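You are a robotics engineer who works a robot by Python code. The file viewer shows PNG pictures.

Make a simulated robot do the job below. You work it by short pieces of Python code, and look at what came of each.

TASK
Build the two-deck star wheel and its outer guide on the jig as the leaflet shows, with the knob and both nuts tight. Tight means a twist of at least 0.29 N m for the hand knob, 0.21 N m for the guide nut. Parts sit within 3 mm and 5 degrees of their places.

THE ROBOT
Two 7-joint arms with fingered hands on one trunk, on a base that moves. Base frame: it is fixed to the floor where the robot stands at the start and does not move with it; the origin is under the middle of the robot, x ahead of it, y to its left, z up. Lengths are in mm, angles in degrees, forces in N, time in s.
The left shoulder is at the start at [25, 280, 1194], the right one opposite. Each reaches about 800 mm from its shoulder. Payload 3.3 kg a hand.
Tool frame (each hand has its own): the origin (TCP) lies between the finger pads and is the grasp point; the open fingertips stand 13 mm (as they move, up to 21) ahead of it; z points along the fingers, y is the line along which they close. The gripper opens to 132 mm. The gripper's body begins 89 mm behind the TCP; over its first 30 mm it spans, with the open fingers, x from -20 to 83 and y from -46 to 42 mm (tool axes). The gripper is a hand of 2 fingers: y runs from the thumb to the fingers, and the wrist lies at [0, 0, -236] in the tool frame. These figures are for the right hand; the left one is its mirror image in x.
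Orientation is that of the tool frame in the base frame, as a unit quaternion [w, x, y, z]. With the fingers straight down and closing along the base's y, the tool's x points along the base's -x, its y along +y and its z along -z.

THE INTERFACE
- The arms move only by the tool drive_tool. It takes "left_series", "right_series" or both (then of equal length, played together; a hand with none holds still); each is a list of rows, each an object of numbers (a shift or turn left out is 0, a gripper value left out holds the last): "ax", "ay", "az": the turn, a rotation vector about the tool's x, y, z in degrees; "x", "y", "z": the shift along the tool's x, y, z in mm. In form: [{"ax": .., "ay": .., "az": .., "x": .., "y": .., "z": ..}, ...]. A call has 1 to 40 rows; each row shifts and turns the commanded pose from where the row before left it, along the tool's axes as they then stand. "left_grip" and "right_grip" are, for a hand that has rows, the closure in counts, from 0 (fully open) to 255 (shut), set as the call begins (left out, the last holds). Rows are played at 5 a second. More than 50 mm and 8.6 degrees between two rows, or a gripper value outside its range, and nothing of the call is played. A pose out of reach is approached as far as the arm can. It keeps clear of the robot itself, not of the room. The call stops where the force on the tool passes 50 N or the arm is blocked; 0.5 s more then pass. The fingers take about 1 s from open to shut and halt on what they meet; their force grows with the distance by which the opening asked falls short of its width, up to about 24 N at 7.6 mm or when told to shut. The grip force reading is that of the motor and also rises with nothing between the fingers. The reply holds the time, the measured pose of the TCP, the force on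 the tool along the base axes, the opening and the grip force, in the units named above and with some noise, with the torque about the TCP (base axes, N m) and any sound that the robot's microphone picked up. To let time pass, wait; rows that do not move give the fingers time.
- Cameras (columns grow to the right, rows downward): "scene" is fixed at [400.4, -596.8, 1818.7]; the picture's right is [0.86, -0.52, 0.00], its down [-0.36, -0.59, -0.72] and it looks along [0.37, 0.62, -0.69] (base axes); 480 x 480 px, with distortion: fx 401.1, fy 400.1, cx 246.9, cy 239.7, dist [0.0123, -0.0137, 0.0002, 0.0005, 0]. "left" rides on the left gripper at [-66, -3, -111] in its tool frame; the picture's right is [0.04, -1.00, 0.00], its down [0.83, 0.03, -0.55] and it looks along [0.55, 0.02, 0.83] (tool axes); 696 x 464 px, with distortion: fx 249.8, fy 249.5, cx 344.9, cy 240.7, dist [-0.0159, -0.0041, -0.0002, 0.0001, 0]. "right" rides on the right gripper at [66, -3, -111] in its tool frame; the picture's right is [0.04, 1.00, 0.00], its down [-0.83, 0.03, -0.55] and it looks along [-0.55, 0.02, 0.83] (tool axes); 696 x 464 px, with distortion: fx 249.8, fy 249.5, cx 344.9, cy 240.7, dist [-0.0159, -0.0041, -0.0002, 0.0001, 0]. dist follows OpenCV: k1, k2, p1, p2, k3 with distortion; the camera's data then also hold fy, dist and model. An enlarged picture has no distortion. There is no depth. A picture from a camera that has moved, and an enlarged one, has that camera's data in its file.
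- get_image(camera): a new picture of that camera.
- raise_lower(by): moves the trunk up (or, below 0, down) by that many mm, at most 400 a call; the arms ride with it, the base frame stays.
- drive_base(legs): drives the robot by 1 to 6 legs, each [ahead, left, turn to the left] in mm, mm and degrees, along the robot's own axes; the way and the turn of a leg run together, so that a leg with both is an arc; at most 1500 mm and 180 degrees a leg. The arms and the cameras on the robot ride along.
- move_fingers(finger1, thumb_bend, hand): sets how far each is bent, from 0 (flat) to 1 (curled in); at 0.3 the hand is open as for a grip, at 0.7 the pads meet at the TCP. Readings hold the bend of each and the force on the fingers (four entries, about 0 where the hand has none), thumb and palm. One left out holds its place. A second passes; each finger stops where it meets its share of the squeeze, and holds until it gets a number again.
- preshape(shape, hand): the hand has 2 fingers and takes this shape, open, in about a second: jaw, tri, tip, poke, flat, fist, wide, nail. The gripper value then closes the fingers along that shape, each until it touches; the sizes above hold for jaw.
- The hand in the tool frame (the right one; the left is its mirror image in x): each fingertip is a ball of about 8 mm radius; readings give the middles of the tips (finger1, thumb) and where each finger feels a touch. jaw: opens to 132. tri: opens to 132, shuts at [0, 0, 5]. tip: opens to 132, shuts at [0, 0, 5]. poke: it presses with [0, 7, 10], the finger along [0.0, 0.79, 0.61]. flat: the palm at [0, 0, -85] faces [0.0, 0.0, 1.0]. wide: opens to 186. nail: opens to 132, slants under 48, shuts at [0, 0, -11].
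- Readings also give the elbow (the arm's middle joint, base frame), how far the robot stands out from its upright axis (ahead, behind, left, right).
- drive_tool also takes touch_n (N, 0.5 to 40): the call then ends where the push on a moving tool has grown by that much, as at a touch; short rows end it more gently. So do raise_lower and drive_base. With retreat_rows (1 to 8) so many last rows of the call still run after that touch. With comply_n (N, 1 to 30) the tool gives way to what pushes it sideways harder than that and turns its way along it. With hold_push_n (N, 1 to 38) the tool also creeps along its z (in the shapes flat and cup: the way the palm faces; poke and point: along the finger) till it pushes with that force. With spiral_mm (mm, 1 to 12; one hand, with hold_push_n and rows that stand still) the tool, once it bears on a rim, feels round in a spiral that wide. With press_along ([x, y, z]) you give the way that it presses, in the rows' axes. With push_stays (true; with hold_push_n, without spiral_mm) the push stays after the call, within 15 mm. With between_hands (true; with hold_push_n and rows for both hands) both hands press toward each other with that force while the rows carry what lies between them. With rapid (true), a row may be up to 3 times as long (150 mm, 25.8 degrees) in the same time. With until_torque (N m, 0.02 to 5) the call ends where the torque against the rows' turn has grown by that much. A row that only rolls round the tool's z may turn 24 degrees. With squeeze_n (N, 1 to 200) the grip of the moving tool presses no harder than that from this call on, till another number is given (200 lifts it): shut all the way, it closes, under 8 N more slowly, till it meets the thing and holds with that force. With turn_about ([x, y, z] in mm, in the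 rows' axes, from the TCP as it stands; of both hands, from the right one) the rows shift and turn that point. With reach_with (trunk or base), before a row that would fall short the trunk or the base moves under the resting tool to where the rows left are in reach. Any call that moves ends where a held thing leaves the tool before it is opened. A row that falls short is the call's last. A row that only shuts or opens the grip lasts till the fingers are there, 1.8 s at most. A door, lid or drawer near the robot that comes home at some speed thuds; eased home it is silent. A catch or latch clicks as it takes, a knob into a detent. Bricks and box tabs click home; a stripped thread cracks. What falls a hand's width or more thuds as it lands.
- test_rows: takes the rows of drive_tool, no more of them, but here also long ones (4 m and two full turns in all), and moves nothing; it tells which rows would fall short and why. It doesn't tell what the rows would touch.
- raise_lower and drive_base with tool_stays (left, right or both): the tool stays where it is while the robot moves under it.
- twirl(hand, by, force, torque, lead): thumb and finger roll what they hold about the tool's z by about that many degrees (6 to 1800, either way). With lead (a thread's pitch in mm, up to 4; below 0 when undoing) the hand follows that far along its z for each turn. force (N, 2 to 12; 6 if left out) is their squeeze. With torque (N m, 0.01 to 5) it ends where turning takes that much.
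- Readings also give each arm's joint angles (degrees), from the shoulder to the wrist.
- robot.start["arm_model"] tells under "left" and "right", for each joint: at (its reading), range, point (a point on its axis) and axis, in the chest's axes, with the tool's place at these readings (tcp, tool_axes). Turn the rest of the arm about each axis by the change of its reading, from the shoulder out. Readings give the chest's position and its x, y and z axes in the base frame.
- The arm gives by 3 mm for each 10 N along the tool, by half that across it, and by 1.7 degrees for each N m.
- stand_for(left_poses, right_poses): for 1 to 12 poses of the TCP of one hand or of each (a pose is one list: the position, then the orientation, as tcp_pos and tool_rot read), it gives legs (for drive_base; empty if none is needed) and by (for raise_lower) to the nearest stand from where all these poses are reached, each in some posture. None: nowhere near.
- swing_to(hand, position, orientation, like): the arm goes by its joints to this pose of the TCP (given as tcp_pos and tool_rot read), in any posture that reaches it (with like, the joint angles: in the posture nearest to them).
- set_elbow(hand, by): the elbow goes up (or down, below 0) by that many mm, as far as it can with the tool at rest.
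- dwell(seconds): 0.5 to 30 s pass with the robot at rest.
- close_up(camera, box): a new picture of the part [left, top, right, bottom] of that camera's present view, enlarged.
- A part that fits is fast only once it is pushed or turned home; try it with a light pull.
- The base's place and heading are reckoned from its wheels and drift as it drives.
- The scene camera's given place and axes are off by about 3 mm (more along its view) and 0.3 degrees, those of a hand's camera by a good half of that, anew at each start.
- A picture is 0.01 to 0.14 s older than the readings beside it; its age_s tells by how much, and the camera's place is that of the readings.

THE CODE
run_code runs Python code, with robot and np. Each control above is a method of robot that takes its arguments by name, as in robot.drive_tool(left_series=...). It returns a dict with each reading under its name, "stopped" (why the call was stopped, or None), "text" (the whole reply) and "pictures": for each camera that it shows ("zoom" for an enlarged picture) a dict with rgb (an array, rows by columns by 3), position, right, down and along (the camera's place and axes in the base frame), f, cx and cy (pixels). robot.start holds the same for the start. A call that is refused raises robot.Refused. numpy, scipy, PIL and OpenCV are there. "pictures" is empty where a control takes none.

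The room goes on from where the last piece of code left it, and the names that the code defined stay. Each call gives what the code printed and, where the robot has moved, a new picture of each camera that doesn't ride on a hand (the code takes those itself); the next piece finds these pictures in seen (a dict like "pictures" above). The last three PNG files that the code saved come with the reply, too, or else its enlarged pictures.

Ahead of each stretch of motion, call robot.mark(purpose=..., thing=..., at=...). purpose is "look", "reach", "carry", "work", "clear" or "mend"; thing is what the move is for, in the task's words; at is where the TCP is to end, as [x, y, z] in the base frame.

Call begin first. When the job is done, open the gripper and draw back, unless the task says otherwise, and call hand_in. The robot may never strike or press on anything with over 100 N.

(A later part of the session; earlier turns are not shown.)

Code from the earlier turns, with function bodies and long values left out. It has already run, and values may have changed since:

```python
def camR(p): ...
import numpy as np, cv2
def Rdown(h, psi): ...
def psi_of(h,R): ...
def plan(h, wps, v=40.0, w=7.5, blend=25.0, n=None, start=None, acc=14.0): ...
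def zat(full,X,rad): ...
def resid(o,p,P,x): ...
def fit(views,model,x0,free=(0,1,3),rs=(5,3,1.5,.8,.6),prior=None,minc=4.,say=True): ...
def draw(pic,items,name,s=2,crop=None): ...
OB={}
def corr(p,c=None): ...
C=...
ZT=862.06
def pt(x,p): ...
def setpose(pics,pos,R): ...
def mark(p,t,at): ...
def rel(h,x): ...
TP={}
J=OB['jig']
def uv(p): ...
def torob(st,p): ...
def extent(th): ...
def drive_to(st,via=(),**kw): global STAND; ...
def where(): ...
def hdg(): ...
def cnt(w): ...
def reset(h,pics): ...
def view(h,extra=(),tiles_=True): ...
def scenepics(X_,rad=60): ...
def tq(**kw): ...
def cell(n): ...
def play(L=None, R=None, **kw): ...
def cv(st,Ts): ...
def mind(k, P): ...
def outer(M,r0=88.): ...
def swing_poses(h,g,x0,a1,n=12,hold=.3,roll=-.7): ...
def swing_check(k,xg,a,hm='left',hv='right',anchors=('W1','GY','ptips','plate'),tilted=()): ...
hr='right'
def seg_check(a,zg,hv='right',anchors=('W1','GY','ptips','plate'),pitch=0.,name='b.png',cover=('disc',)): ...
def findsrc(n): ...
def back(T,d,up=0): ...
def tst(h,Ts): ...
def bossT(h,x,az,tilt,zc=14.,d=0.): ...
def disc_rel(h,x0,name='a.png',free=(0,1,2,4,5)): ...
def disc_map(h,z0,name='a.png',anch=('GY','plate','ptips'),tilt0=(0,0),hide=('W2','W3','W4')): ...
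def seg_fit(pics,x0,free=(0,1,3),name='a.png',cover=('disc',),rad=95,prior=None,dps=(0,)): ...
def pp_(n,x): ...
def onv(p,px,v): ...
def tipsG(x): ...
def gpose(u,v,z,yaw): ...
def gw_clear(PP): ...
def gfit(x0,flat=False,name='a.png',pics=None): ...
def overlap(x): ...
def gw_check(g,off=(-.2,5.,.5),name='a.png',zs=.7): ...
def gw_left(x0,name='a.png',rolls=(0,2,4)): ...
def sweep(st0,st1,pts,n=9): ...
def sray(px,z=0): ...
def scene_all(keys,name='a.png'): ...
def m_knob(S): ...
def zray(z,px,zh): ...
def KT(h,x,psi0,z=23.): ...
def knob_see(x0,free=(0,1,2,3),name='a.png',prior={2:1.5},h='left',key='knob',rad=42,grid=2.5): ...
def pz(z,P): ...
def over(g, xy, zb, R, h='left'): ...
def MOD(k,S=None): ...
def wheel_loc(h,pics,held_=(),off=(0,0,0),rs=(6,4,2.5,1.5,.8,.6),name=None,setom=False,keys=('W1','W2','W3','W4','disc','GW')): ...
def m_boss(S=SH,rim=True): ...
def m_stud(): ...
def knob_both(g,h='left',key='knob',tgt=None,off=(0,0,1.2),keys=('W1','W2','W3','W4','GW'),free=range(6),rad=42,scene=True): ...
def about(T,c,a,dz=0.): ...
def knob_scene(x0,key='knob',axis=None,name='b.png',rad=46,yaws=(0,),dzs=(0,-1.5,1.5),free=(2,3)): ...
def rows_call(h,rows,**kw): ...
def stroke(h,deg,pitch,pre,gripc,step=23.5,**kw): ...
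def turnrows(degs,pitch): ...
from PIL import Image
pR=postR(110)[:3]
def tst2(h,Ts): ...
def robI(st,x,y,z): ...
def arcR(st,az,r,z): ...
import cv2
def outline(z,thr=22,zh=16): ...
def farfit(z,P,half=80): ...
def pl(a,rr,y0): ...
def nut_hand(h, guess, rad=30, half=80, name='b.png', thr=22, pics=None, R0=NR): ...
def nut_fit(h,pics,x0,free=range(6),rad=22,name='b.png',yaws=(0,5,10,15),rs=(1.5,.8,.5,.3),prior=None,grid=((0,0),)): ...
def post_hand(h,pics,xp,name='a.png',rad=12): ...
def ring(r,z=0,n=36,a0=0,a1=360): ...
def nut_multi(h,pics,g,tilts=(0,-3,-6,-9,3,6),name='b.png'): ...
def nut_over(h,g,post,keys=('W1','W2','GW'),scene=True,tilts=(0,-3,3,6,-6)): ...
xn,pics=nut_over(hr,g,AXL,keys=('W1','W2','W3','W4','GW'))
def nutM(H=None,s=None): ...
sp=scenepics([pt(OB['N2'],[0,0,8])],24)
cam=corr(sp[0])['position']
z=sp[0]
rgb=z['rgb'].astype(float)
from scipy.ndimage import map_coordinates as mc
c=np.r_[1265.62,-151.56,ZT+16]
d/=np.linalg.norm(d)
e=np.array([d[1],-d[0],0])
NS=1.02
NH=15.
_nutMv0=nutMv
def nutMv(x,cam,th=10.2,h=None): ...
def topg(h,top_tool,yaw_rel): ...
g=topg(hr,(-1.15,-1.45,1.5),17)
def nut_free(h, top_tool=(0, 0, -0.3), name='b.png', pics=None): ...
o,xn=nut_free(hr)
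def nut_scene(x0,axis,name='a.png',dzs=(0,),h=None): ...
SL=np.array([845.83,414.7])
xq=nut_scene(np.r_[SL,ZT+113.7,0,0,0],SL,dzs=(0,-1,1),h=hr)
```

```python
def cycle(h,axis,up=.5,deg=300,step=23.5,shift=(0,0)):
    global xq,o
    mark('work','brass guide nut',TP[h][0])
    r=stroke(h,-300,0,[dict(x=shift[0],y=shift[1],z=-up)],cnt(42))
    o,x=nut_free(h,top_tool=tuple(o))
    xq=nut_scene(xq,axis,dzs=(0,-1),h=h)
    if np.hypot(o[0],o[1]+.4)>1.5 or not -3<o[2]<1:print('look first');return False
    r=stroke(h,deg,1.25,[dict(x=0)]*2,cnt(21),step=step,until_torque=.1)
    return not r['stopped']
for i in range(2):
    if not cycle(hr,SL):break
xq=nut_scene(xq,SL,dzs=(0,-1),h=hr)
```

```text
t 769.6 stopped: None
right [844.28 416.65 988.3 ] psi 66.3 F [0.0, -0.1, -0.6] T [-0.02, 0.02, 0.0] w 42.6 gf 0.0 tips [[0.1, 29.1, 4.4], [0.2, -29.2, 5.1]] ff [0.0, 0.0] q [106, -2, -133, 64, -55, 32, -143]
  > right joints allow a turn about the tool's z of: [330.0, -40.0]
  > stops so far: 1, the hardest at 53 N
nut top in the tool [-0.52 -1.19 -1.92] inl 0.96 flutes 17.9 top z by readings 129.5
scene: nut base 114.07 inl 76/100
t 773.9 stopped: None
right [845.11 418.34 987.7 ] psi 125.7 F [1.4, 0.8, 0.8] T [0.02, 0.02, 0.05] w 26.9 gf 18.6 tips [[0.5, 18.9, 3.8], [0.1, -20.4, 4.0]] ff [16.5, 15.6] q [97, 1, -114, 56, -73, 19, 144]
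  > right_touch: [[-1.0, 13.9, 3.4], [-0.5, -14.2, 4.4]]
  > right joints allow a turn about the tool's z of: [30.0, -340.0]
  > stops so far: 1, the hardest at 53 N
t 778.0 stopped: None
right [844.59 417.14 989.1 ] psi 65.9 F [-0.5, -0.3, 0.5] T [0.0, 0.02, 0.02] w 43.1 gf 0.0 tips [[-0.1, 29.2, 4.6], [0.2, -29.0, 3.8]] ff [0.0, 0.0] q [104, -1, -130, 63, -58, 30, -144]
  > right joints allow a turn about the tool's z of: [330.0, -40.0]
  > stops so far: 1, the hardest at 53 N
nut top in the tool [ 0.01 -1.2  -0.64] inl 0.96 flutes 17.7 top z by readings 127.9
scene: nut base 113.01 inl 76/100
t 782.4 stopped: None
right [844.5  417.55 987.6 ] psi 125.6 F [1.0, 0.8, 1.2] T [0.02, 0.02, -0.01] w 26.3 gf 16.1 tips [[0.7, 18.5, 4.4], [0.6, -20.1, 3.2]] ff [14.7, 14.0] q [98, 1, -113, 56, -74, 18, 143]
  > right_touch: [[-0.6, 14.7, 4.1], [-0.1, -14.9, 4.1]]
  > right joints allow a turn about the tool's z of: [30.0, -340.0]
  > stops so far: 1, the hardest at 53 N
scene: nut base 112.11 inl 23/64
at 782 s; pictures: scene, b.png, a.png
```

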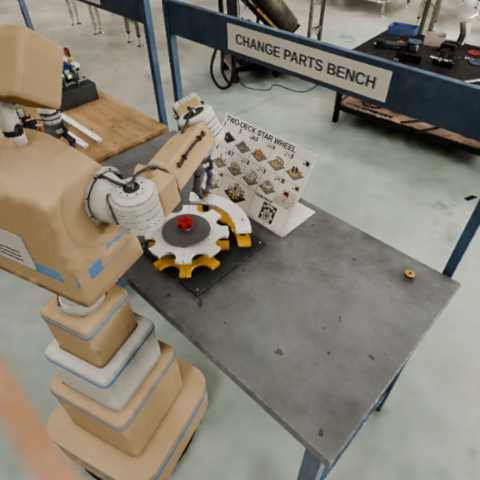

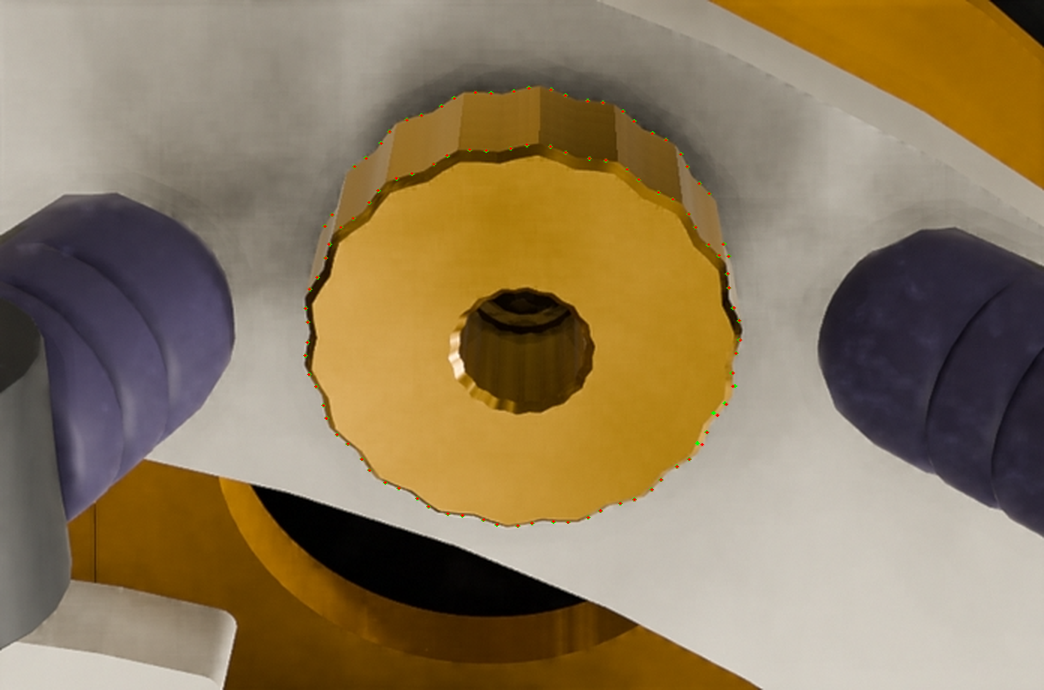

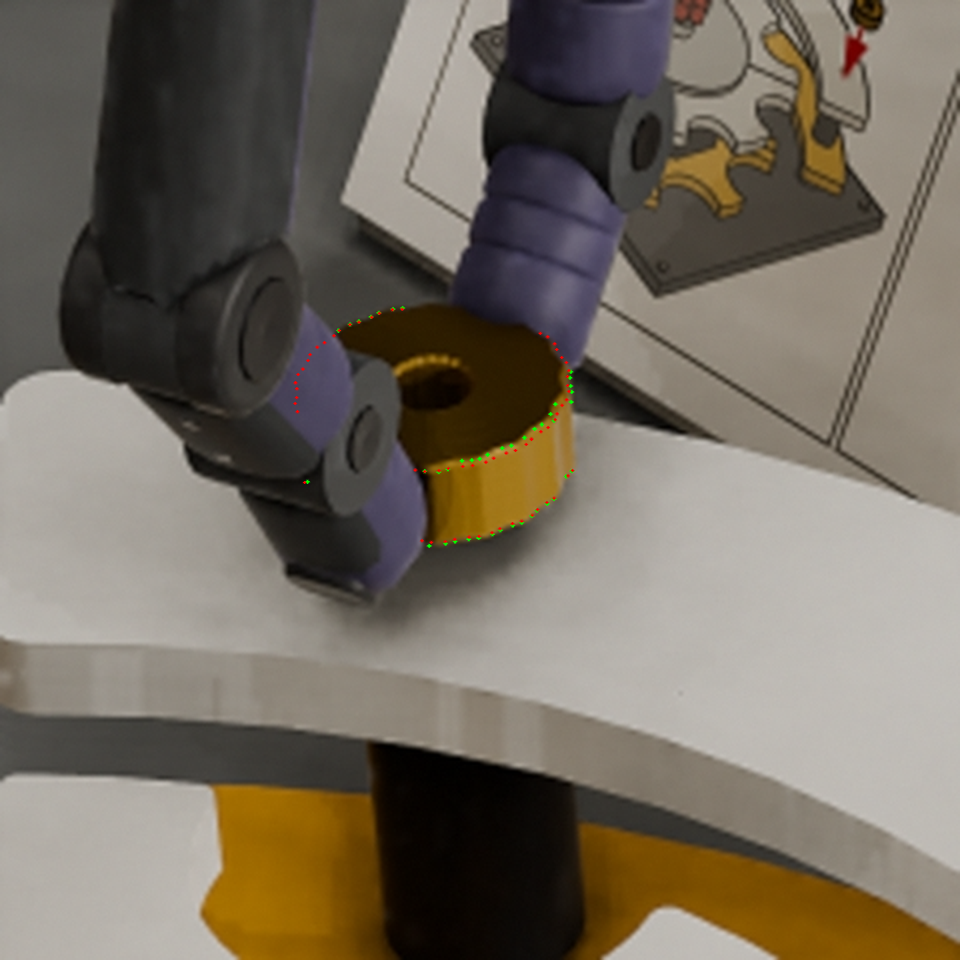

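```python
for i in range(2):
    if not cycle(hr,SL,up=0.2,step=18 if i==0 else 14):break
xq=nut_scene(xq,SL,dzs=(0,-1),h=hr)
```

```text
t 786.5 stopped: None
right [842.9  417.77 987.6 ] psi 66.0 F [-0.4, 0.4, -0.1] T [-0.03, -0.02, 0.0] w 44.3 gf 0.1 tips [[0.2, 28.4, 4.7], [0.4, -30.2, 4.2]] ff [0.0, 0.0] q [105, -1, -133, 64, -56, 31, -142]
  > right joints allow a turn about the tool's z of: [330.0, -40.0]
  > stops so far: 1, the hardest at 53 N
nut top in the tool [ 0.16 -0.26 -1.69] inl 0.96 flutes 17.8 top z by readings 127.6
scene: nut base 111.98 inl 68/96
t 791.4 stopped: stopped in row 19 (right hand): the torque grew by the amount asked; the commanded pose is now the measured one
right [845.69 416.93 986.9 ] psi 128.3 F [0.0, -2.9, 0.5] T [-0.02, 0.02, 0.05] w 26.2 gf 15.3 tips [[0.1, 20.2, 4.2], [-0.1, -20.6, 4.4]] ff [12.5, 14.6] q [97, 1, -114, 55, -74, 19, 140]
  > right_touch: [[0.0, 14.7, 4.9], [1.3, -15.2, 4.1]]
  > right joints allow a turn about the tool's z of: [40.0, -330.0]
  > stops so far: 1, the hardest at 53 N
  > stopped in row 19 (right hand): the torque grew by the amount asked; the commanded pose is now the measured one
scene: nut base 111.07 inl 28/68
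at 791 s; pictures: scene, b.png, a.png
```

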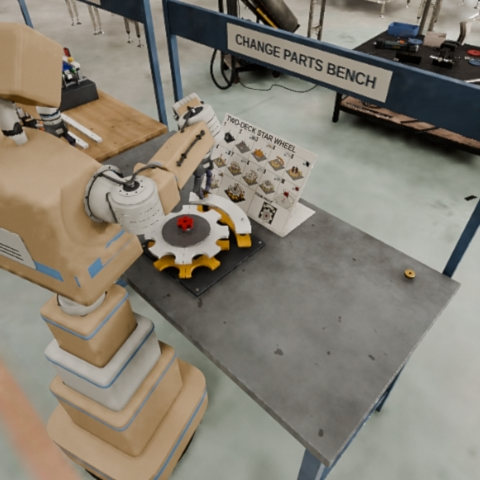

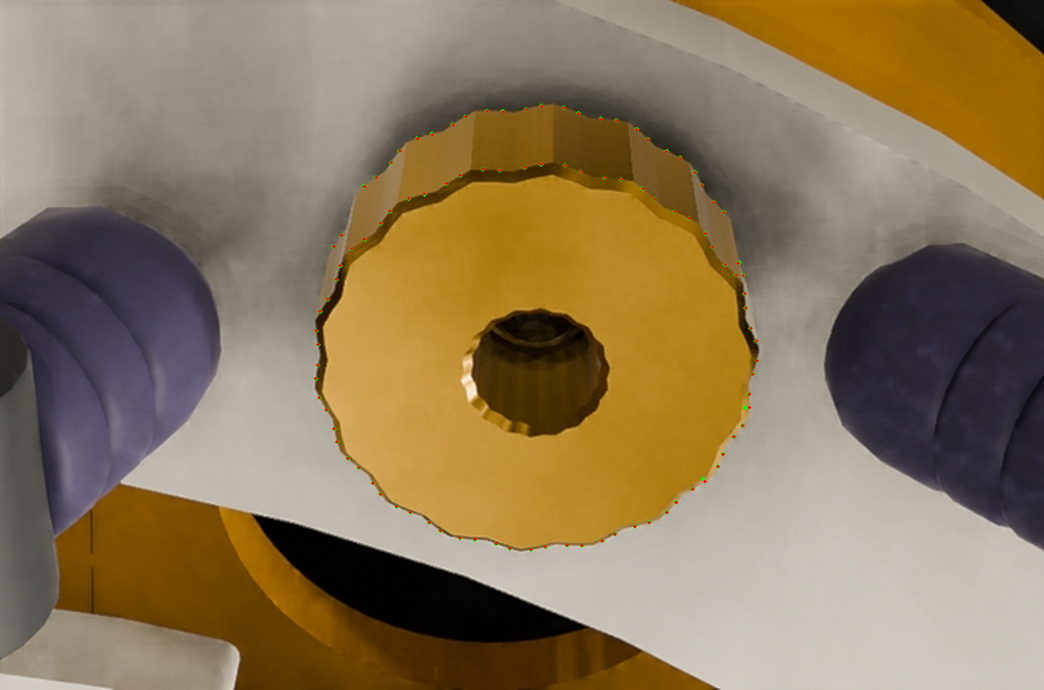

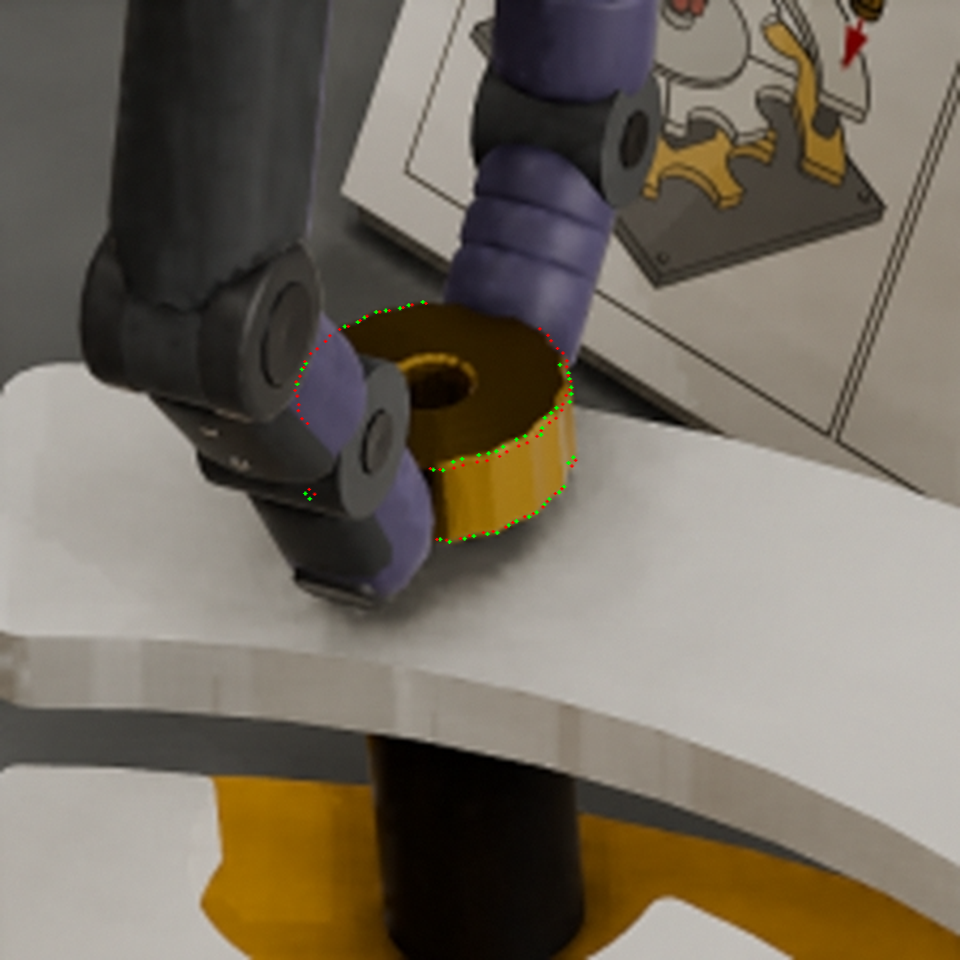

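```python
mark('work','brass guide nut',TP[hr][0])
def tighten(h,deg,per=1.2,first=False,lim=.5):
    n=max(int(round(deg/per)),1)
    r=rows_call(h,[dict(x=0)]*(1 if first else 0)+[dict(az=deg/n)]*n+[dict(x=0)]*2,**{h+'_grip':cnt(16)},until_torque=lim);return r
p0=psi_of(hr,TP[hr][1]);pics=view(hr);reset(hr,pics);o,xa=nut_free(hr,top_tool=(-.3,-1,-1.2),pics=pics,name=None)
r=tighten(hr,6,first=True)
o,xb=nut_free(hr,top_tool=tuple(o));print('hand turned %.1f, nut %.1f'%(p0-psi_of(hr,TP[hr][1]),(xa[3]-xb[3]+5)%20-5))
```

```text
nut top in the tool [-0.44 -1.23 -1.22] inl 0.85 flutes 0.1 top z by readings 125.8
t 793.2 stopped: None
right [845.58 416.63 987.  ] psi 122.3 F [1.7, 1.0, 0.1] T [0.02, -0.04, 0.18] w 26.1 gf 24.2 tips [[-0.1, 19.9, 4.1], [-0.1, -20.6, 4.4]] ff [23.7, 22.4] q [96, 1, -112, 54, -76, 18, 146]
  > left_mean force: [-0.32, -0.14, -0.16]
  > right_mean force: [1.51, 0.05, 0.29]
  > right_touch: [[-1.1, 15.5, 4.3], [1.1, -14.0, 4.1]]
  > right joints allow a turn about the tool's z of: [30.0, -340.0]
  > stops so far: 1, the hardest at 53 N
nut top in the tool [-0.25 -0.94 -1.26] inl 0.83 flutes 1.9 top z by readings 126.0
hand turned 6.1, nut 4.2
at 793 s; pictures: scene, b.png
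```

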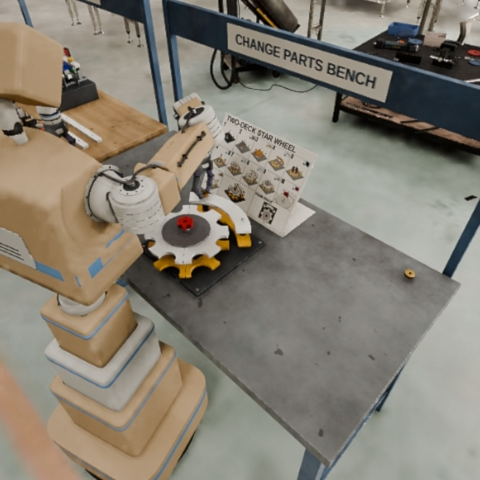

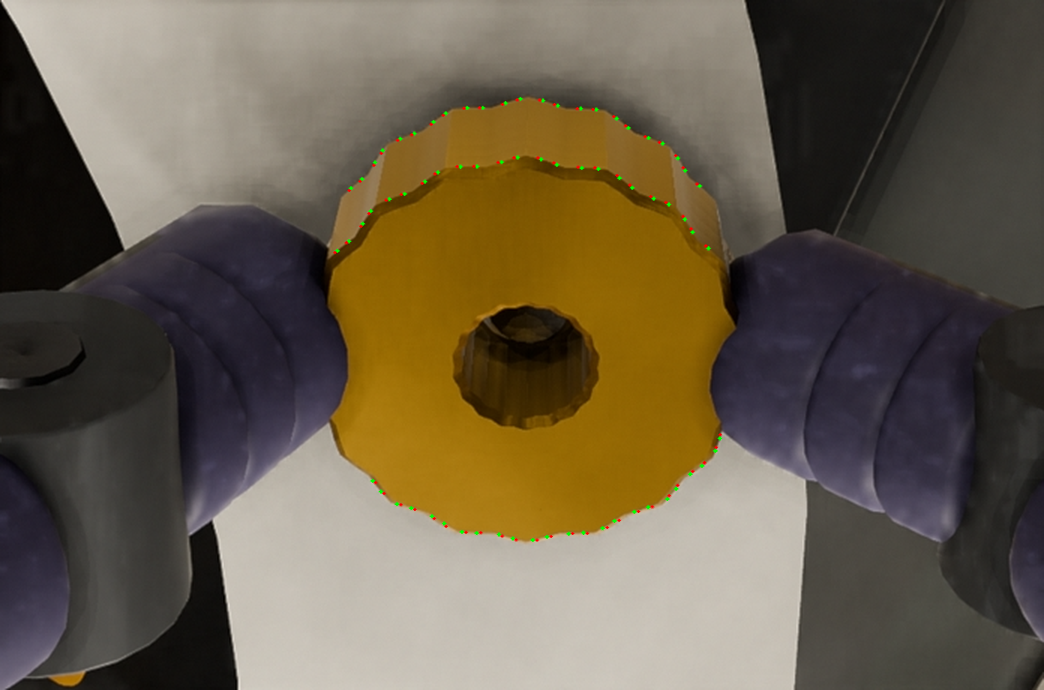

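```python
p0=psi_of(hr,TP[hr][1]);xa=xb
r=tighten(hr,8,per=1.6,lim=.3)
o,xb=nut_free(hr,top_tool=tuple(o));print('hand turned %.1f, nut %.1f'%(p0-psi_of(hr,TP[hr][1]),(xa[3]-xb[3]+5)%20-5))
```

```text
t 794.7 stopped: None
right [845.59 416.83 986.6 ] psi 114.5 F [-1.2, -2.2, 0.7] T [0.03, -0.03, 0.27] w 26.3 gf 24.4 tips [[-0.1, 19.9, 4.1], [-0.1, -20.6, 4.4]] ff [22.9, 24.7] q [96, 1, -110, 53, -77, 16, 152]
  > left_mean force: [-0.22, -0.28, 0.04]
  > right_mean force: [-0.6, -2.05, 0.35]
  > right_touch: [[-0.6, 15.5, 3.8], [0.8, -14.7, 4.5]]
  > right joints allow a turn about the tool's z of: [20.0, -350.0]
  > stops so far: 1, the hardest at 53 N
nut top in the tool [-0.34 -1.15 -1.53] inl 0.83 flutes 2.9 top z by readings 125.3
hand turned 7.5, nut 6.5
at 795 s; pictures: scene, b.png
```

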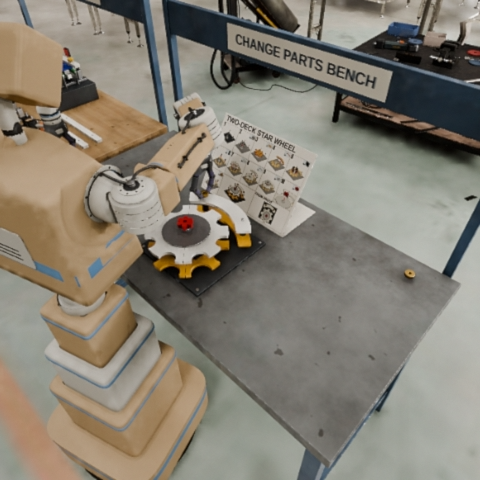

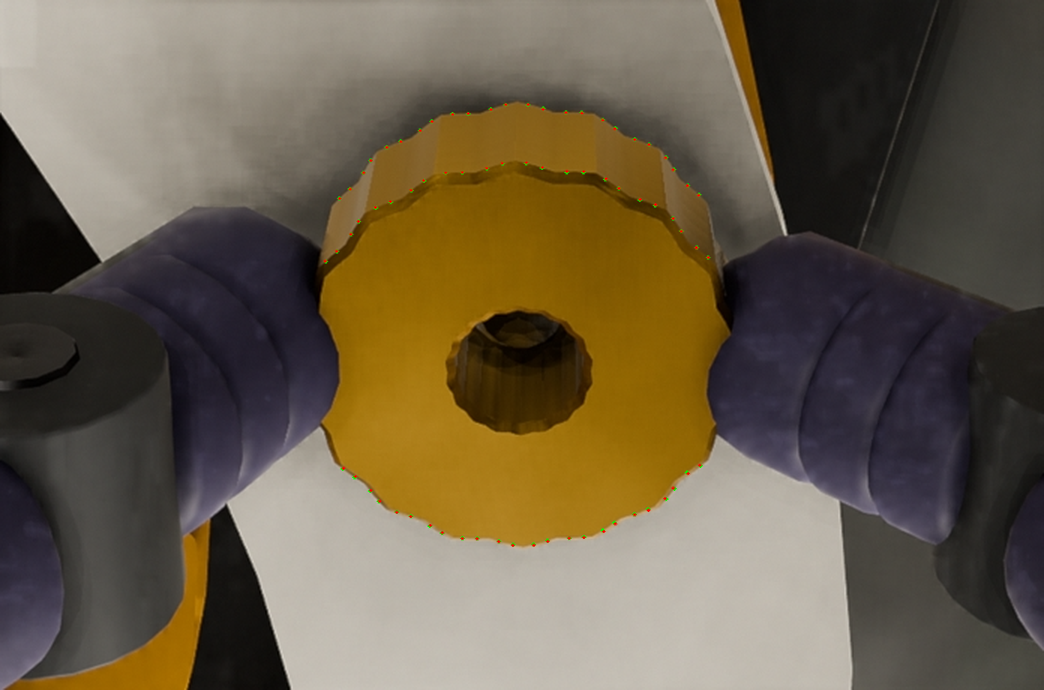

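```python
p0=psi_of(hr,TP[hr][1]);xa=xb
r=tighten(hr,7,per=1.75,lim=.25)
o,xb=nut_free(hr,top_tool=tuple(o));print('hand turned %.1f, nut %.1f'%(p0-psi_of(hr,TP[hr][1]),(xa[3]-xb[3]+5)%20-5))
xq=nut_scene(xq,SL,dzs=(0,),h=hr)
```

```text
t 796.0 stopped: None
right [845.68 416.73 986.6 ] psi 107.6 F [-1.3, -1.1, 1.9] T [-0.01, -0.04, 0.32] w 26.3 gf 23.9 tips [[-0.1, 19.9, 4.1], [-0.1, -20.6, 4.4]] ff [23.2, 25.8] q [95, 1, -109, 52, -78, 15, 158]
  > left_mean force: [-0.22, -0.22, 0.02]
  > right_mean force: [-1.8, -2.26, 0.29]
  > right_touch: [[-1.0, 15.6, 3.9], [1.4, -15.5, 4.3]]
  > right joints allow a turn about the tool's z of: [20.0, -360.0]
  > stops so far: 1, the hardest at 53 N
nut top in the tool [-0.3  -1.26 -1.55] inl 0.76 flutes 3.8 top z by readings 126.4
hand turned 7.0, nut 6.2
scene: nut base 111.00 inl 38/65
at 796 s; pictures: scene, b.png, a.png
```

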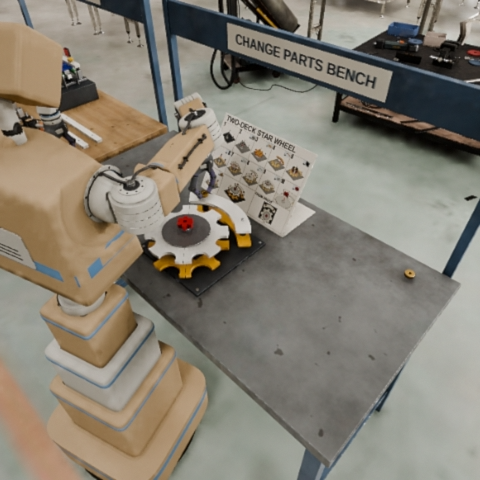

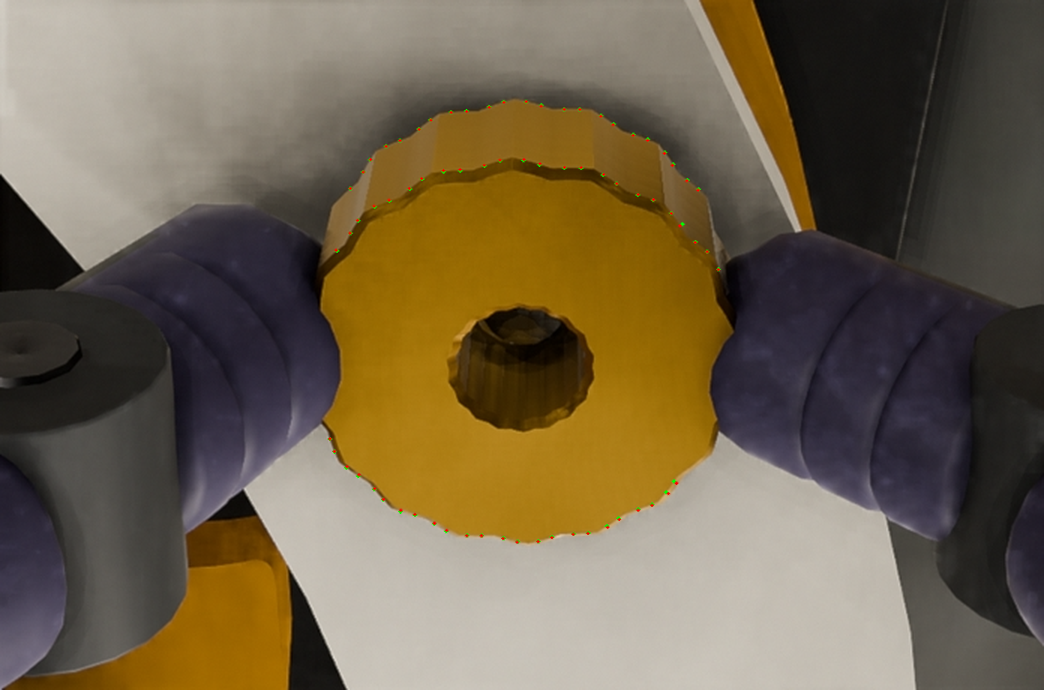

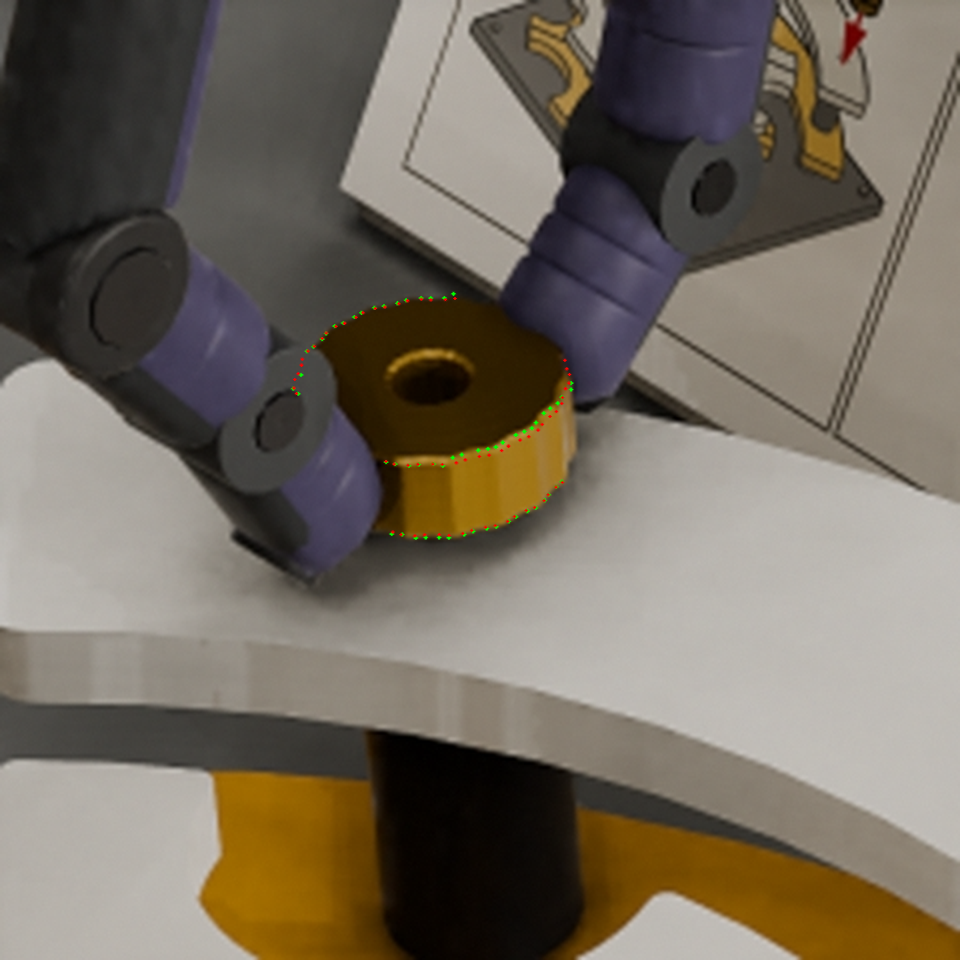

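```python
NH=16.;OB['N1']=np.r_[SL,ZT+110,0,0,0]
z1=robot.close_up(camera='scene',box=[30,280,230,480])['pictures']['zoom'];z1['c']=C['s0']
z2=robot.close_up(camera='scene',box=[250,240,480,470+10])['pictures']['zoom'];z2['c']=C['s0']
print(z1['rgb'].shape,z2['rgb'].shape)
Image.fromarray(np.hstack([cv2.resize(z1['rgb'],(800,800)),cv2.resize(z2['rgb'],(800,800))])).save('a.png')
import re
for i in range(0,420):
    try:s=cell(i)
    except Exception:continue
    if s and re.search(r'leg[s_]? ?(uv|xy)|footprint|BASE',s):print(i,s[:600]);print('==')
```

```text
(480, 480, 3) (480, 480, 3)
at 796 s; pictures: a.png
```

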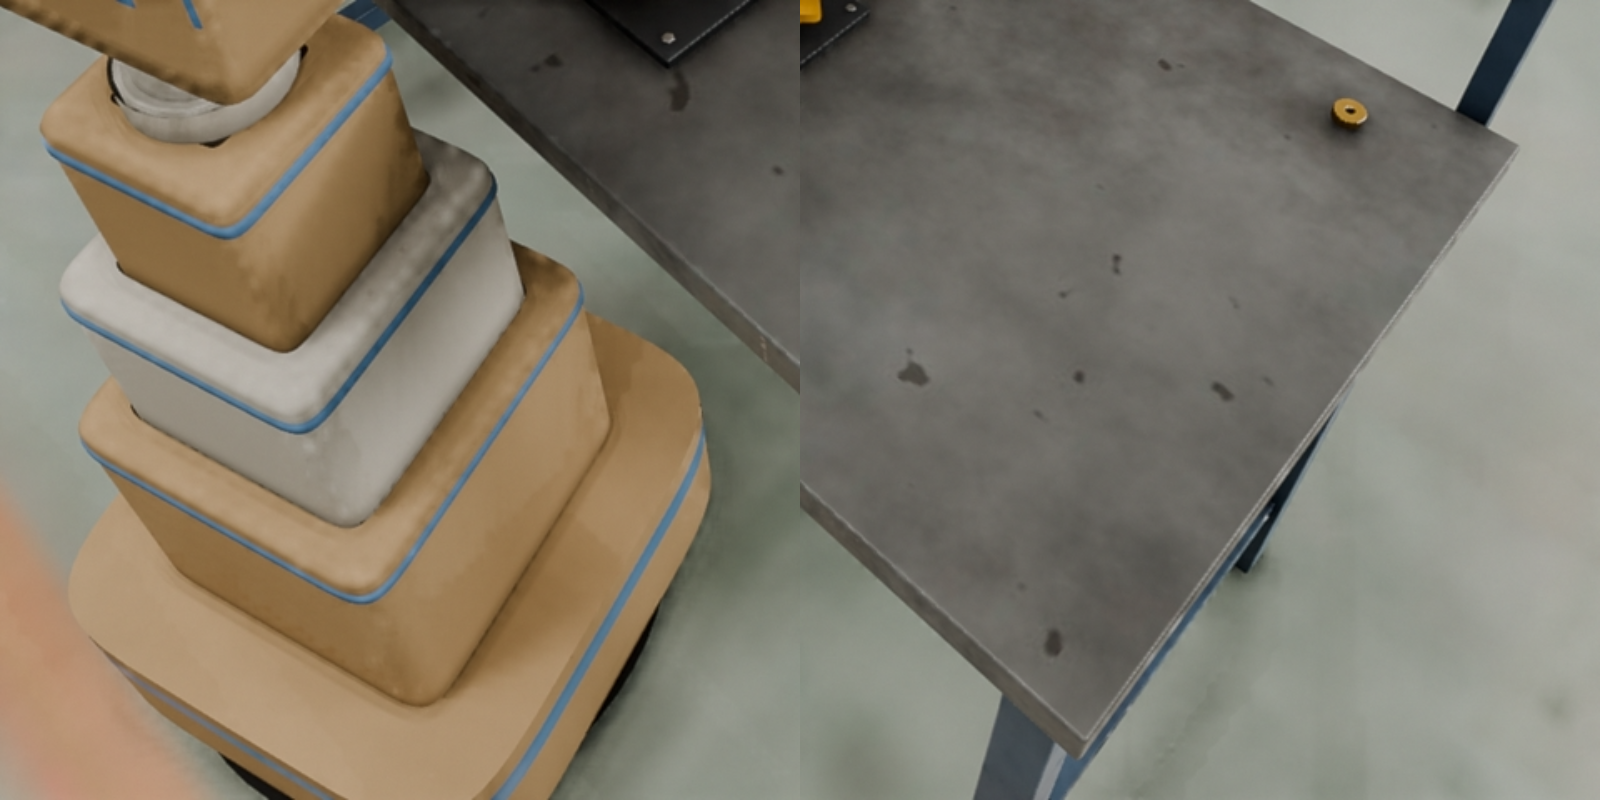

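```python
def zr(z,x,y,zabs,off=0):return zray(z,((x-off)*.6,y*.6),zabs-ZT)
print('front corner',uv(zr(z2,1085,738,ZT,800)).round(),'far corner',uv(zr(z2,1519,147,ZT,800)).round(),'upright',uv(zr(z2,1455,110,ZT,800)).round(),uv(zr(z2,1485,123,ZT,800)).round())
for zz_ in(800,750,700):print('front leg at',zz_,[uv(zr(z2,x,y,zz_,800)).round() for x,y in((1003,692),(973,799),(1033,799),(1055,742))])
print('far foot',uv(zr(z2,1247,572,0,800)).round())
s=where();print(s)
for zz_ in(150,200,250):
    print(zz_,[torob(s,uv(zr(z1,x,y,zz_))).round().tolist() for x,y in((705,430),(690,365),(620,320),(600,630),(495,799),(300,790),(130,680),(70,590),(100,515))])
```

```text
front corner [-197. -697.] far corner [ 494. -699.] upright [ 497. -636.] [ 501. -664.]
front leg at 800 [array([-190., -633.]), array([-259., -660.]), array([-231., -689.]), array([-192., -679.])]
front leg at 750 [array([-173., -626.]), array([-245., -654.]), array([-216., -685.]), array([-175., -675.])]
front leg at 700 [array([-156., -620.]), array([-231., -649.]), array([-201., -681.]), array([-158., -670.])]
far foot [ 431. -674.]
[-341.1    72.53   18.28]
150 [[207.0, -235.0], [266.0, -183.0], [281.0, -83.0], [-18.0, -242.0], [-186.0, -234.0], [-257.0, -66.0], [-252.0, 146.0], [-213.0, 262.0], [-142.0, 291.0]]
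200 [[188.0, -250.0], [245.0, -199.0], [259.0, -102.0], [-31.0, -257.0], [-194.0, -249.0], [-263.0, -86.0], [-257.0, 120.0], [-220.0, 232.0], [-151.0, 260.0]]
250 [[168.0, -265.0], [224.0, -216.0], [237.0, -122.0], [-44.0, -272.0], [-202.0, -264.0], [-269.0, -106.0], [-263.0, 93.0], [-227.0, 202.0], [-160.0, 229.0]]
at 796 s; pictures: none, as the robot has not moved
```

```python
def legclear(st):
    out=[]
    for q in((-174,-629),(-129,-629),(-174,-674)):
        r_=np.abs(torob(st,q))-150;out.append(np.linalg.norm(np.maximum(r_,0))+min(max(r_),0)-108)
    return min(out)
s0=tuple(where());h0=hdg();p,R=TP[hr];ps=psi_of(hr,R)-h0;print(ps)
ps=ps-360 if ps>0 else ps
def pathto(az,r,z,pe):
    Ts=[(p+[0,0,55],R)]
    for f in(.25,.5,.75,1):Ts.append((arcR(s0,17+(az-17)*f,475+(r-475)*max(2*f-1,0),181+(z+44-181)*f),Rdown(hr,h0+ps+(pe-ps)*f)))
    Ts.append((arcR(s0,az,r,z),Rdown(hr,h0+pe)));return Ts
for az in(-85,-95):
  for r_ in(500,515,530,545):
    print(az,r_,tst2(hr,pathto(az,r_,15,-130))[:170])
```

```text
73.94340400417579
-85 500 every row is in reach
-85 515 every row is in reach
-85 530 right hand would fall short: row 6 (row 6: the arm is stretched; short by 3.0 mm and 0.0 degrees; another posture of the arm reaches the last pose; with reach_with the ro
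-85 545 right hand would fall short: row 6 (row 6: the arm is stretched; short by 43.0 mm and 0.0 degrees; the last pose is in reach with the trunk moved by -50.0 mm; with reach_
-95 500 right hand would fall short: row 6 (row 6: joint 3 at its end (1 is at the shoulder); short by 16.0 mm and 0.0 degrees; another posture of the arm reaches the last pose; 
-95 515 right hand would fall short: row 6 (row 6: joint 3 at its end (1 is at the shoulder); short by 30.0 mm and 0.0 degrees; another posture of the arm reaches the last pose; 
-95 530 right hand would fall short: row 5, 6 (row 5: joint 3 at its end (1 is at the shoulder); short by 9.0 mm and 1.0 degrees; another posture of the arm reaches the last pose
-95 545 right hand would fall short: row 5, 6 (row 5: joint 3 at its end (1 is at the shoulder); short by 34.0 mm and 5.0 degrees; the last pose is in reach with the trunk moved
at 796 s; pictures: scene
```

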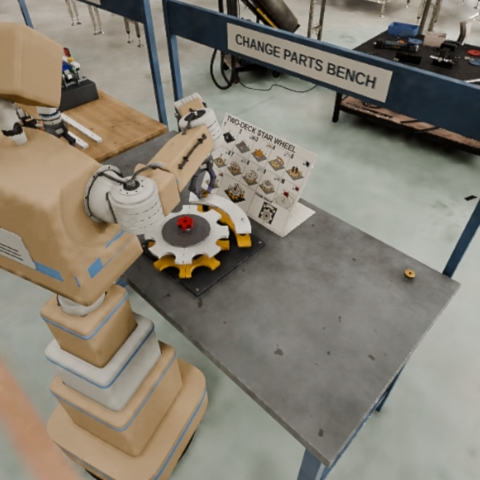

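```python
def pol(st,q):
    d=torob(st,q)-[25,-280];return np.hypot(*d),np.degrees(np.arctan2(d[1],d[0]))
for th in(60,63,66,69,72,75):
    uc=-228-extent(th)-2
    for vc in(-350,-335,-320):
        st=(uc,vc,th);print(th,round(uc),vc,'N2 r %.0f az %.0f'%pol(st,(412.2,-567.2)),'post r %.0f az %.0f'%pol(st,(157.7,-91)),'leg %.0f'%legclear(st))
```

```text
60 -349 -350 N2 r 515 az -71 post r 453 az -4 leg 33
60 -349 -335 N2 r 518 az -73 post r 441 az -5 leg 41
60 -349 -320 N2 r 522 az -74 post r 429 az -6 leg 51
63 -347 -350 N2 r 511 az -76 post r 438 az -7 leg 24
63 -347 -335 N2 r 514 az -77 post r 426 az -8 leg 34
63 -347 -320 N2 r 518 az -79 post r 413 az -9 leg 44
66 -345 -350 N2 r 507 az -80 post r 423 az -10 leg 17
66 -345 -335 N2 r 511 az -82 post r 410 az -11 leg 27
66 -345 -320 N2 r 515 az -84 post r 398 az -12 leg 38
69 -343 -350 N2 r 504 az -85 post r 407 az -13 leg 10
69 -343 -335 N2 r 509 az -87 post r 395 az -15 leg 22
69 -343 -320 N2 r 513 az -88 post r 383 az -16 leg 34
72 -340 -350 N2 r 503 az -90 post r 392 az -17 leg 6
72 -340 -335 N2 r 507 az -92 post r 380 az -18 leg 18
72 -340 -320 N2 r 513 az -93 post r 368 az -19 leg 31
75 -337 -350 N2 r 502 az -95 post r 377 az -20 leg 3
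75 -337 -335 N2 r 507 az -96 post r 365 az -22 leg 16
75 -337 -320 N2 r 513 az -98 post r 353 az -23 leg 30
at 796 s; pictures: none, as the robot has not moved
```

```python
sJ=(-347,-330,64);print(pol(sJ,(412.2,-567.2)),pol(sJ,(157.7,-91)),legclear(sJ))
azN=pol(sJ,(412.2,-567.2))[1];hp=np.array([25,-280])+505*np.array([np.cos(np.radians(azN)),np.sin(np.radians(azN))])
sweep(s0,sJ,[hp,(335,300)])
th=np.radians(sJ[2]-s0[2]);d=np.array(sJ[:2])-s0[:2]
print([round(legclear((*(np.array(s0[:2])+(lambda z_:np.array([z_.real,z_.imag]))(complex(*d)*(np.exp(1j*th*f)-1)/(np.exp(1j*th)-1))),s0[2]+np.degrees(th)*f))) for f in(.7,.8,.9,.95,1)])
pe=-215
W=[(p+[0,0,50],R)]+[(arcR(s0,17+(azN-17)*f,r_,z_),Rdown(hr,h0+ps+(pe-ps)*f)) for f,r_,z_ in((.28,470,180),(.55,480,160),(.8,495,105),(1,505,64))]
print(tq(right=W,blend=50))
hJ=sJ[2]+J[3];n2=np.r_[1265.6,-151.6,ZT];azP=pol(sJ,(157.7,-91))[1]
for pp in(-10,5,20):
    T1=[(n2+[0,0,15],Rdown(hr,hJ+pe)),(n2+[0,0,60],Rdown(hr,hJ+pe))]+[(arcR(sJ,azN+(azP-azN)*f,r_,z_),Rdown(hr,hJ+pe+(pp-pe)*f)) for f,r_,z_ in((.33,470,130),(.66,440,172))]+[(pR+[0,0,66],Rdown(hr,hJ+pp)),(pR+[0,0,16],Rdown(hr,hJ+pp))]+[(pR+[0,0,16],Rdown(hr,hJ+pp-a)) for a in(100,200,300,320)]
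    print(pp,tst2(hr,W+cv(sJ,T1))[:200])
```

```text
(np.float64(515.1104795231063), np.float64(-79.41559791051397)) (np.float64(416.78392561389234), np.float64(-9.508566848908014)) 35.144450452718644
[-341.   73.] 18 room -1 [[14.0, -628.0], [-117.0, 462.0]]
[-359.   24.] 24 room 14 [[64.0, -637.0], [-175.0, 435.0]]
[-373.  -26.] 30 room 24 [[114.0, -642.0], [-231.0, 401.0]]
[-381.  -77.] 35 room 31 [[165.0, -641.0], [-282.0, 362.0]]
[-385. -128.] 41 room 33 [[215.0, -635.0], [-330.0, 318.0]]
[-383. -180.] 47 room 32 [[264.0, -625.0], [-373.0, 270.0]]
[-376. -231.] 53 room 26 [[312.0, -609.0], [-411.0, 217.0]]
[-364. -281.] 58 room 16 [[358.0, -589.0], [-443.0, 161.0]]
[-347. -330.] 64 room 3 [[402.0, -565.0], [-470.0, 103.0]]
[170, 126, 80, 58, 35]
(True, '25 rows; every row is in reach')
-10 right hand would fall short: row 15 (row 15: joint 5, 7 at its end (1 is at the shoulder); short by 2.0 mm and 16.0 degrees; another posture of the arm reaches the last pose; with reach_with the robot
5 every row is in reach
20 every row is in reach
at 796 s; pictures: scene
```

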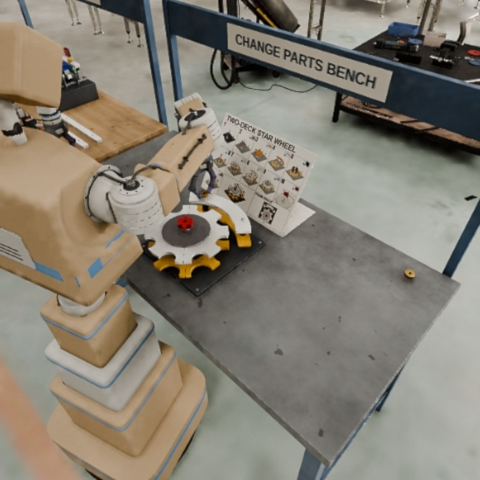

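```python
P=plan(hr,W,blend=50,start=TP[hr])
mark('clear','brass guide nut',W[0][0])
r=play(R=[TP[hr]]+P,right_grip=cnt(48))
xq=nut_scene(np.r_[SL,ZT+110,0,0,0],SL,dzs=(0,))
```

```text
t 803.2 stopped: None
left [ 482.01  709.65 1065.  ] psi 136.8 F [0.7, 0.6, 0.0] T [-0.03, 0.02, 0.01] w 63.0 gf 0.1 tips [[-0.4, 39.6, 5.5], [0.0, -40.5, 4.5]] ff [0.0, 0.0] q [125, 43, -125, 120, -69, 16, -4]
right [ 889.06 -314.92  924.3 ] psi 178.0 F [0.2, -0.6, 0.3] T [0.01, 0.03, -0.01] w 49.7 gf 0.0 tips [[-0.2, 32.7, 5.1], [-0.2, -33.2, 3.6]] ff [0.1, 0.0] q [79, 86, -126, 35, -58, 36, -4]
  > right joints allow a turn about the tool's z of: [190.0, -170.0]
  > stops so far: 1, the hardest at 53 N
scene: nut base 110.08 inl 69/100
at 803 s; pictures: scene, a.png
```

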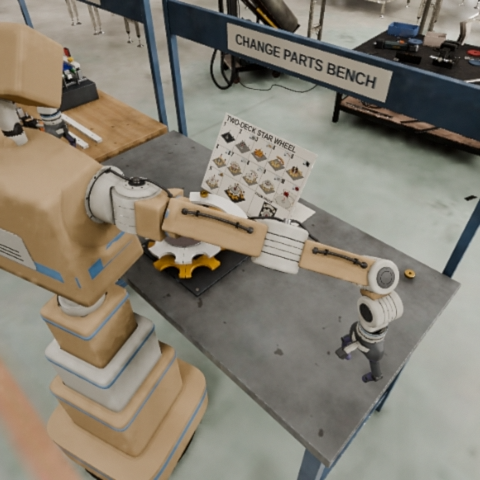

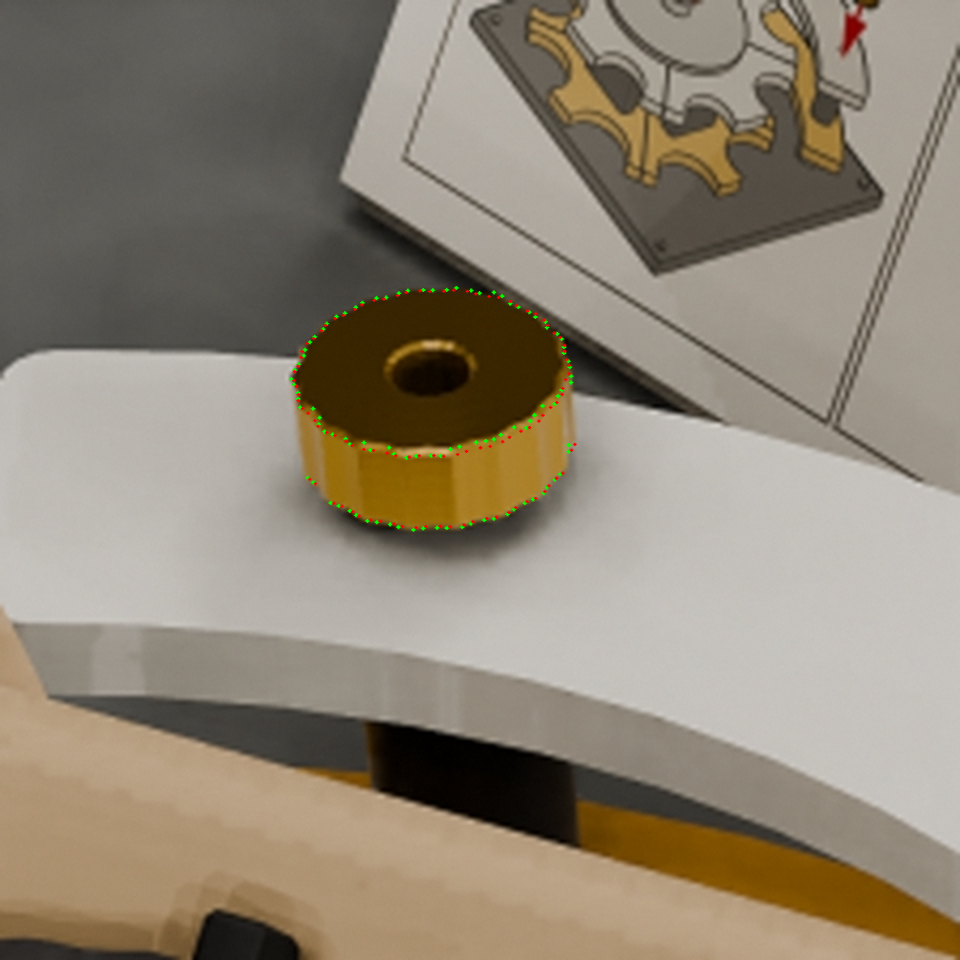

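```python
mark('reach','second brass guide nut',n2+[0,0,62])
r=drive_to((-349,-329,63.7))
print(legclear(tuple(where())),pol(tuple(where()),(412.2,-567.2)))
pics=view(hr);reset(hr,pics);Image.fromarray(pics[0]['rgb']).save('a.png')
```

```text
[[-276.5, -305.9, 45.42]] now at [-348.56 -322.61   63.98]
t 806.9 stopped: None
left [ 231.03  271.84 1066.  ] psi -177.3 F [0.4, 0.5, -0.1] T [0.03, 0.01, 0.01] w 63.0 gf 0.0 tips [[-0.4, 39.6, 5.5], [0.0, -40.5, 4.5]] ff [0.0, 0.1] q [125, 43, -125, 120, -69, 16, -4]
right [1248.05 -153.79  925.  ] psi -136.3 F [-0.2, -0.5, 0.3] T [0.02, 0.04, 0.0] w 49.7 gf 0.1 tips [[-0.2, 32.7, 5.1], [-0.2, -33.2, 3.6]] ff [0.0, 0.0] q [79, 86, -126, 35, -58, 36, -5]
  > stops so far: 1, the hardest at 53 N
41.46012728726396 (np.float64(518.6317609399782), np.float64(-80.12161675917585))
at 807 s; pictures: scene, a.png
```

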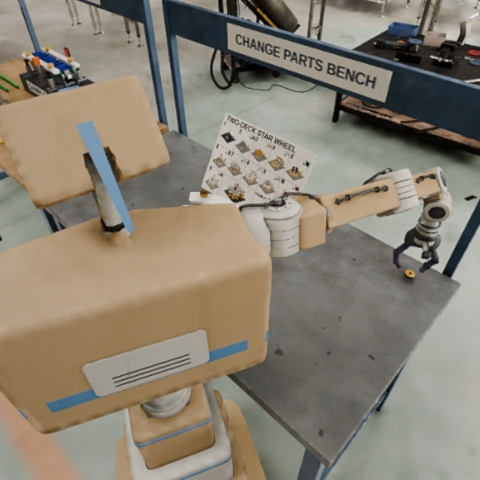

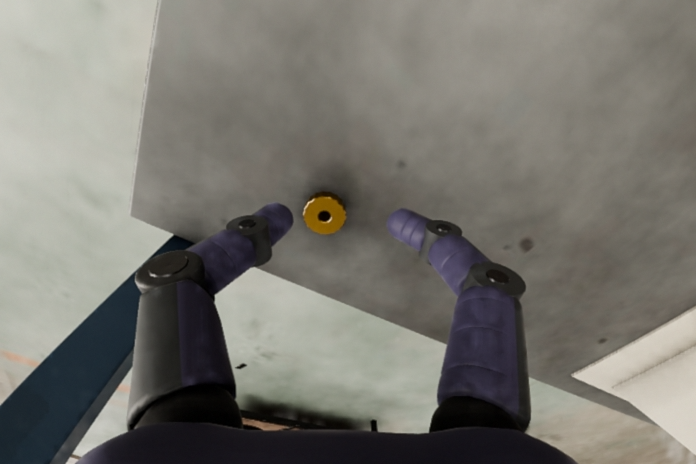

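```python
zf=pics[0];q=cv2.undistortPoints(np.array([[[324.5,216.]]]),np.array([[zf['f'],0,zf['cx']],[0,zf['fy'],zf['cy']],[0,0,1]]),np.array(zf['dist']))[0,0]
pc=corr(zf);d=np.array(pc['right'])*q[0]+np.array(pc['down'])*q[1]+np.array(pc['along']);gs=pc['position']+d*(ZT+16-pc['position'][2])/d[2]
top,ph=nut_hand(hr,gs,pics=pics,R0=15.03,name=None)
o,xn=nut_free(hr,top_tool=tuple(TP[hr][1].T@(top-TP[hr][0])),pics=pics)
top=pt(xn,[0,0,NH]);ph=xn[3];sJ=tuple(where());hJ=hdg();print(top,pol(sJ,uv(top)),pol(sJ,uv(TP[hr][0])))
ps0=psi_of(hr,TP[hr][1]);psi=ps0+((ph-ps0+1.9+10)%20-10);print(ps0,psi)
Rn=Rdown(hr,psi);pg=top-Rn@[-.2,-.8,-.8]
W=[(pg+[0,0,19],Rn),(pg,Rn)];print(tq(right=W,v=16,acc=6,blend=8),tst2(hr,W+[(pg-[0,0,2],Rn)]))
```

```text
nut top [1271.75 -148.19  878.85] z 16.8 flute amp 0.24 peak at -9.7 head 9.9 rms 0.17 | in the tool [-20.97 -12.67  46.04]
nut top in the tool [-21.35 -12.69  47.02] inl 0.71 flutes 6.7 top z by readings 15.8
[1272.03 -147.94  877.86] (np.float64(524.8970708241349), np.float64(-79.71158357372725)) (np.float64(500.98976193247984), np.float64(-80.37865115135249))
-136.3172798819462 -127.66771154980555
(True, '7 rows; every row is in reach') every row is in reach
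at 807 s; pictures: scene, b.png
```

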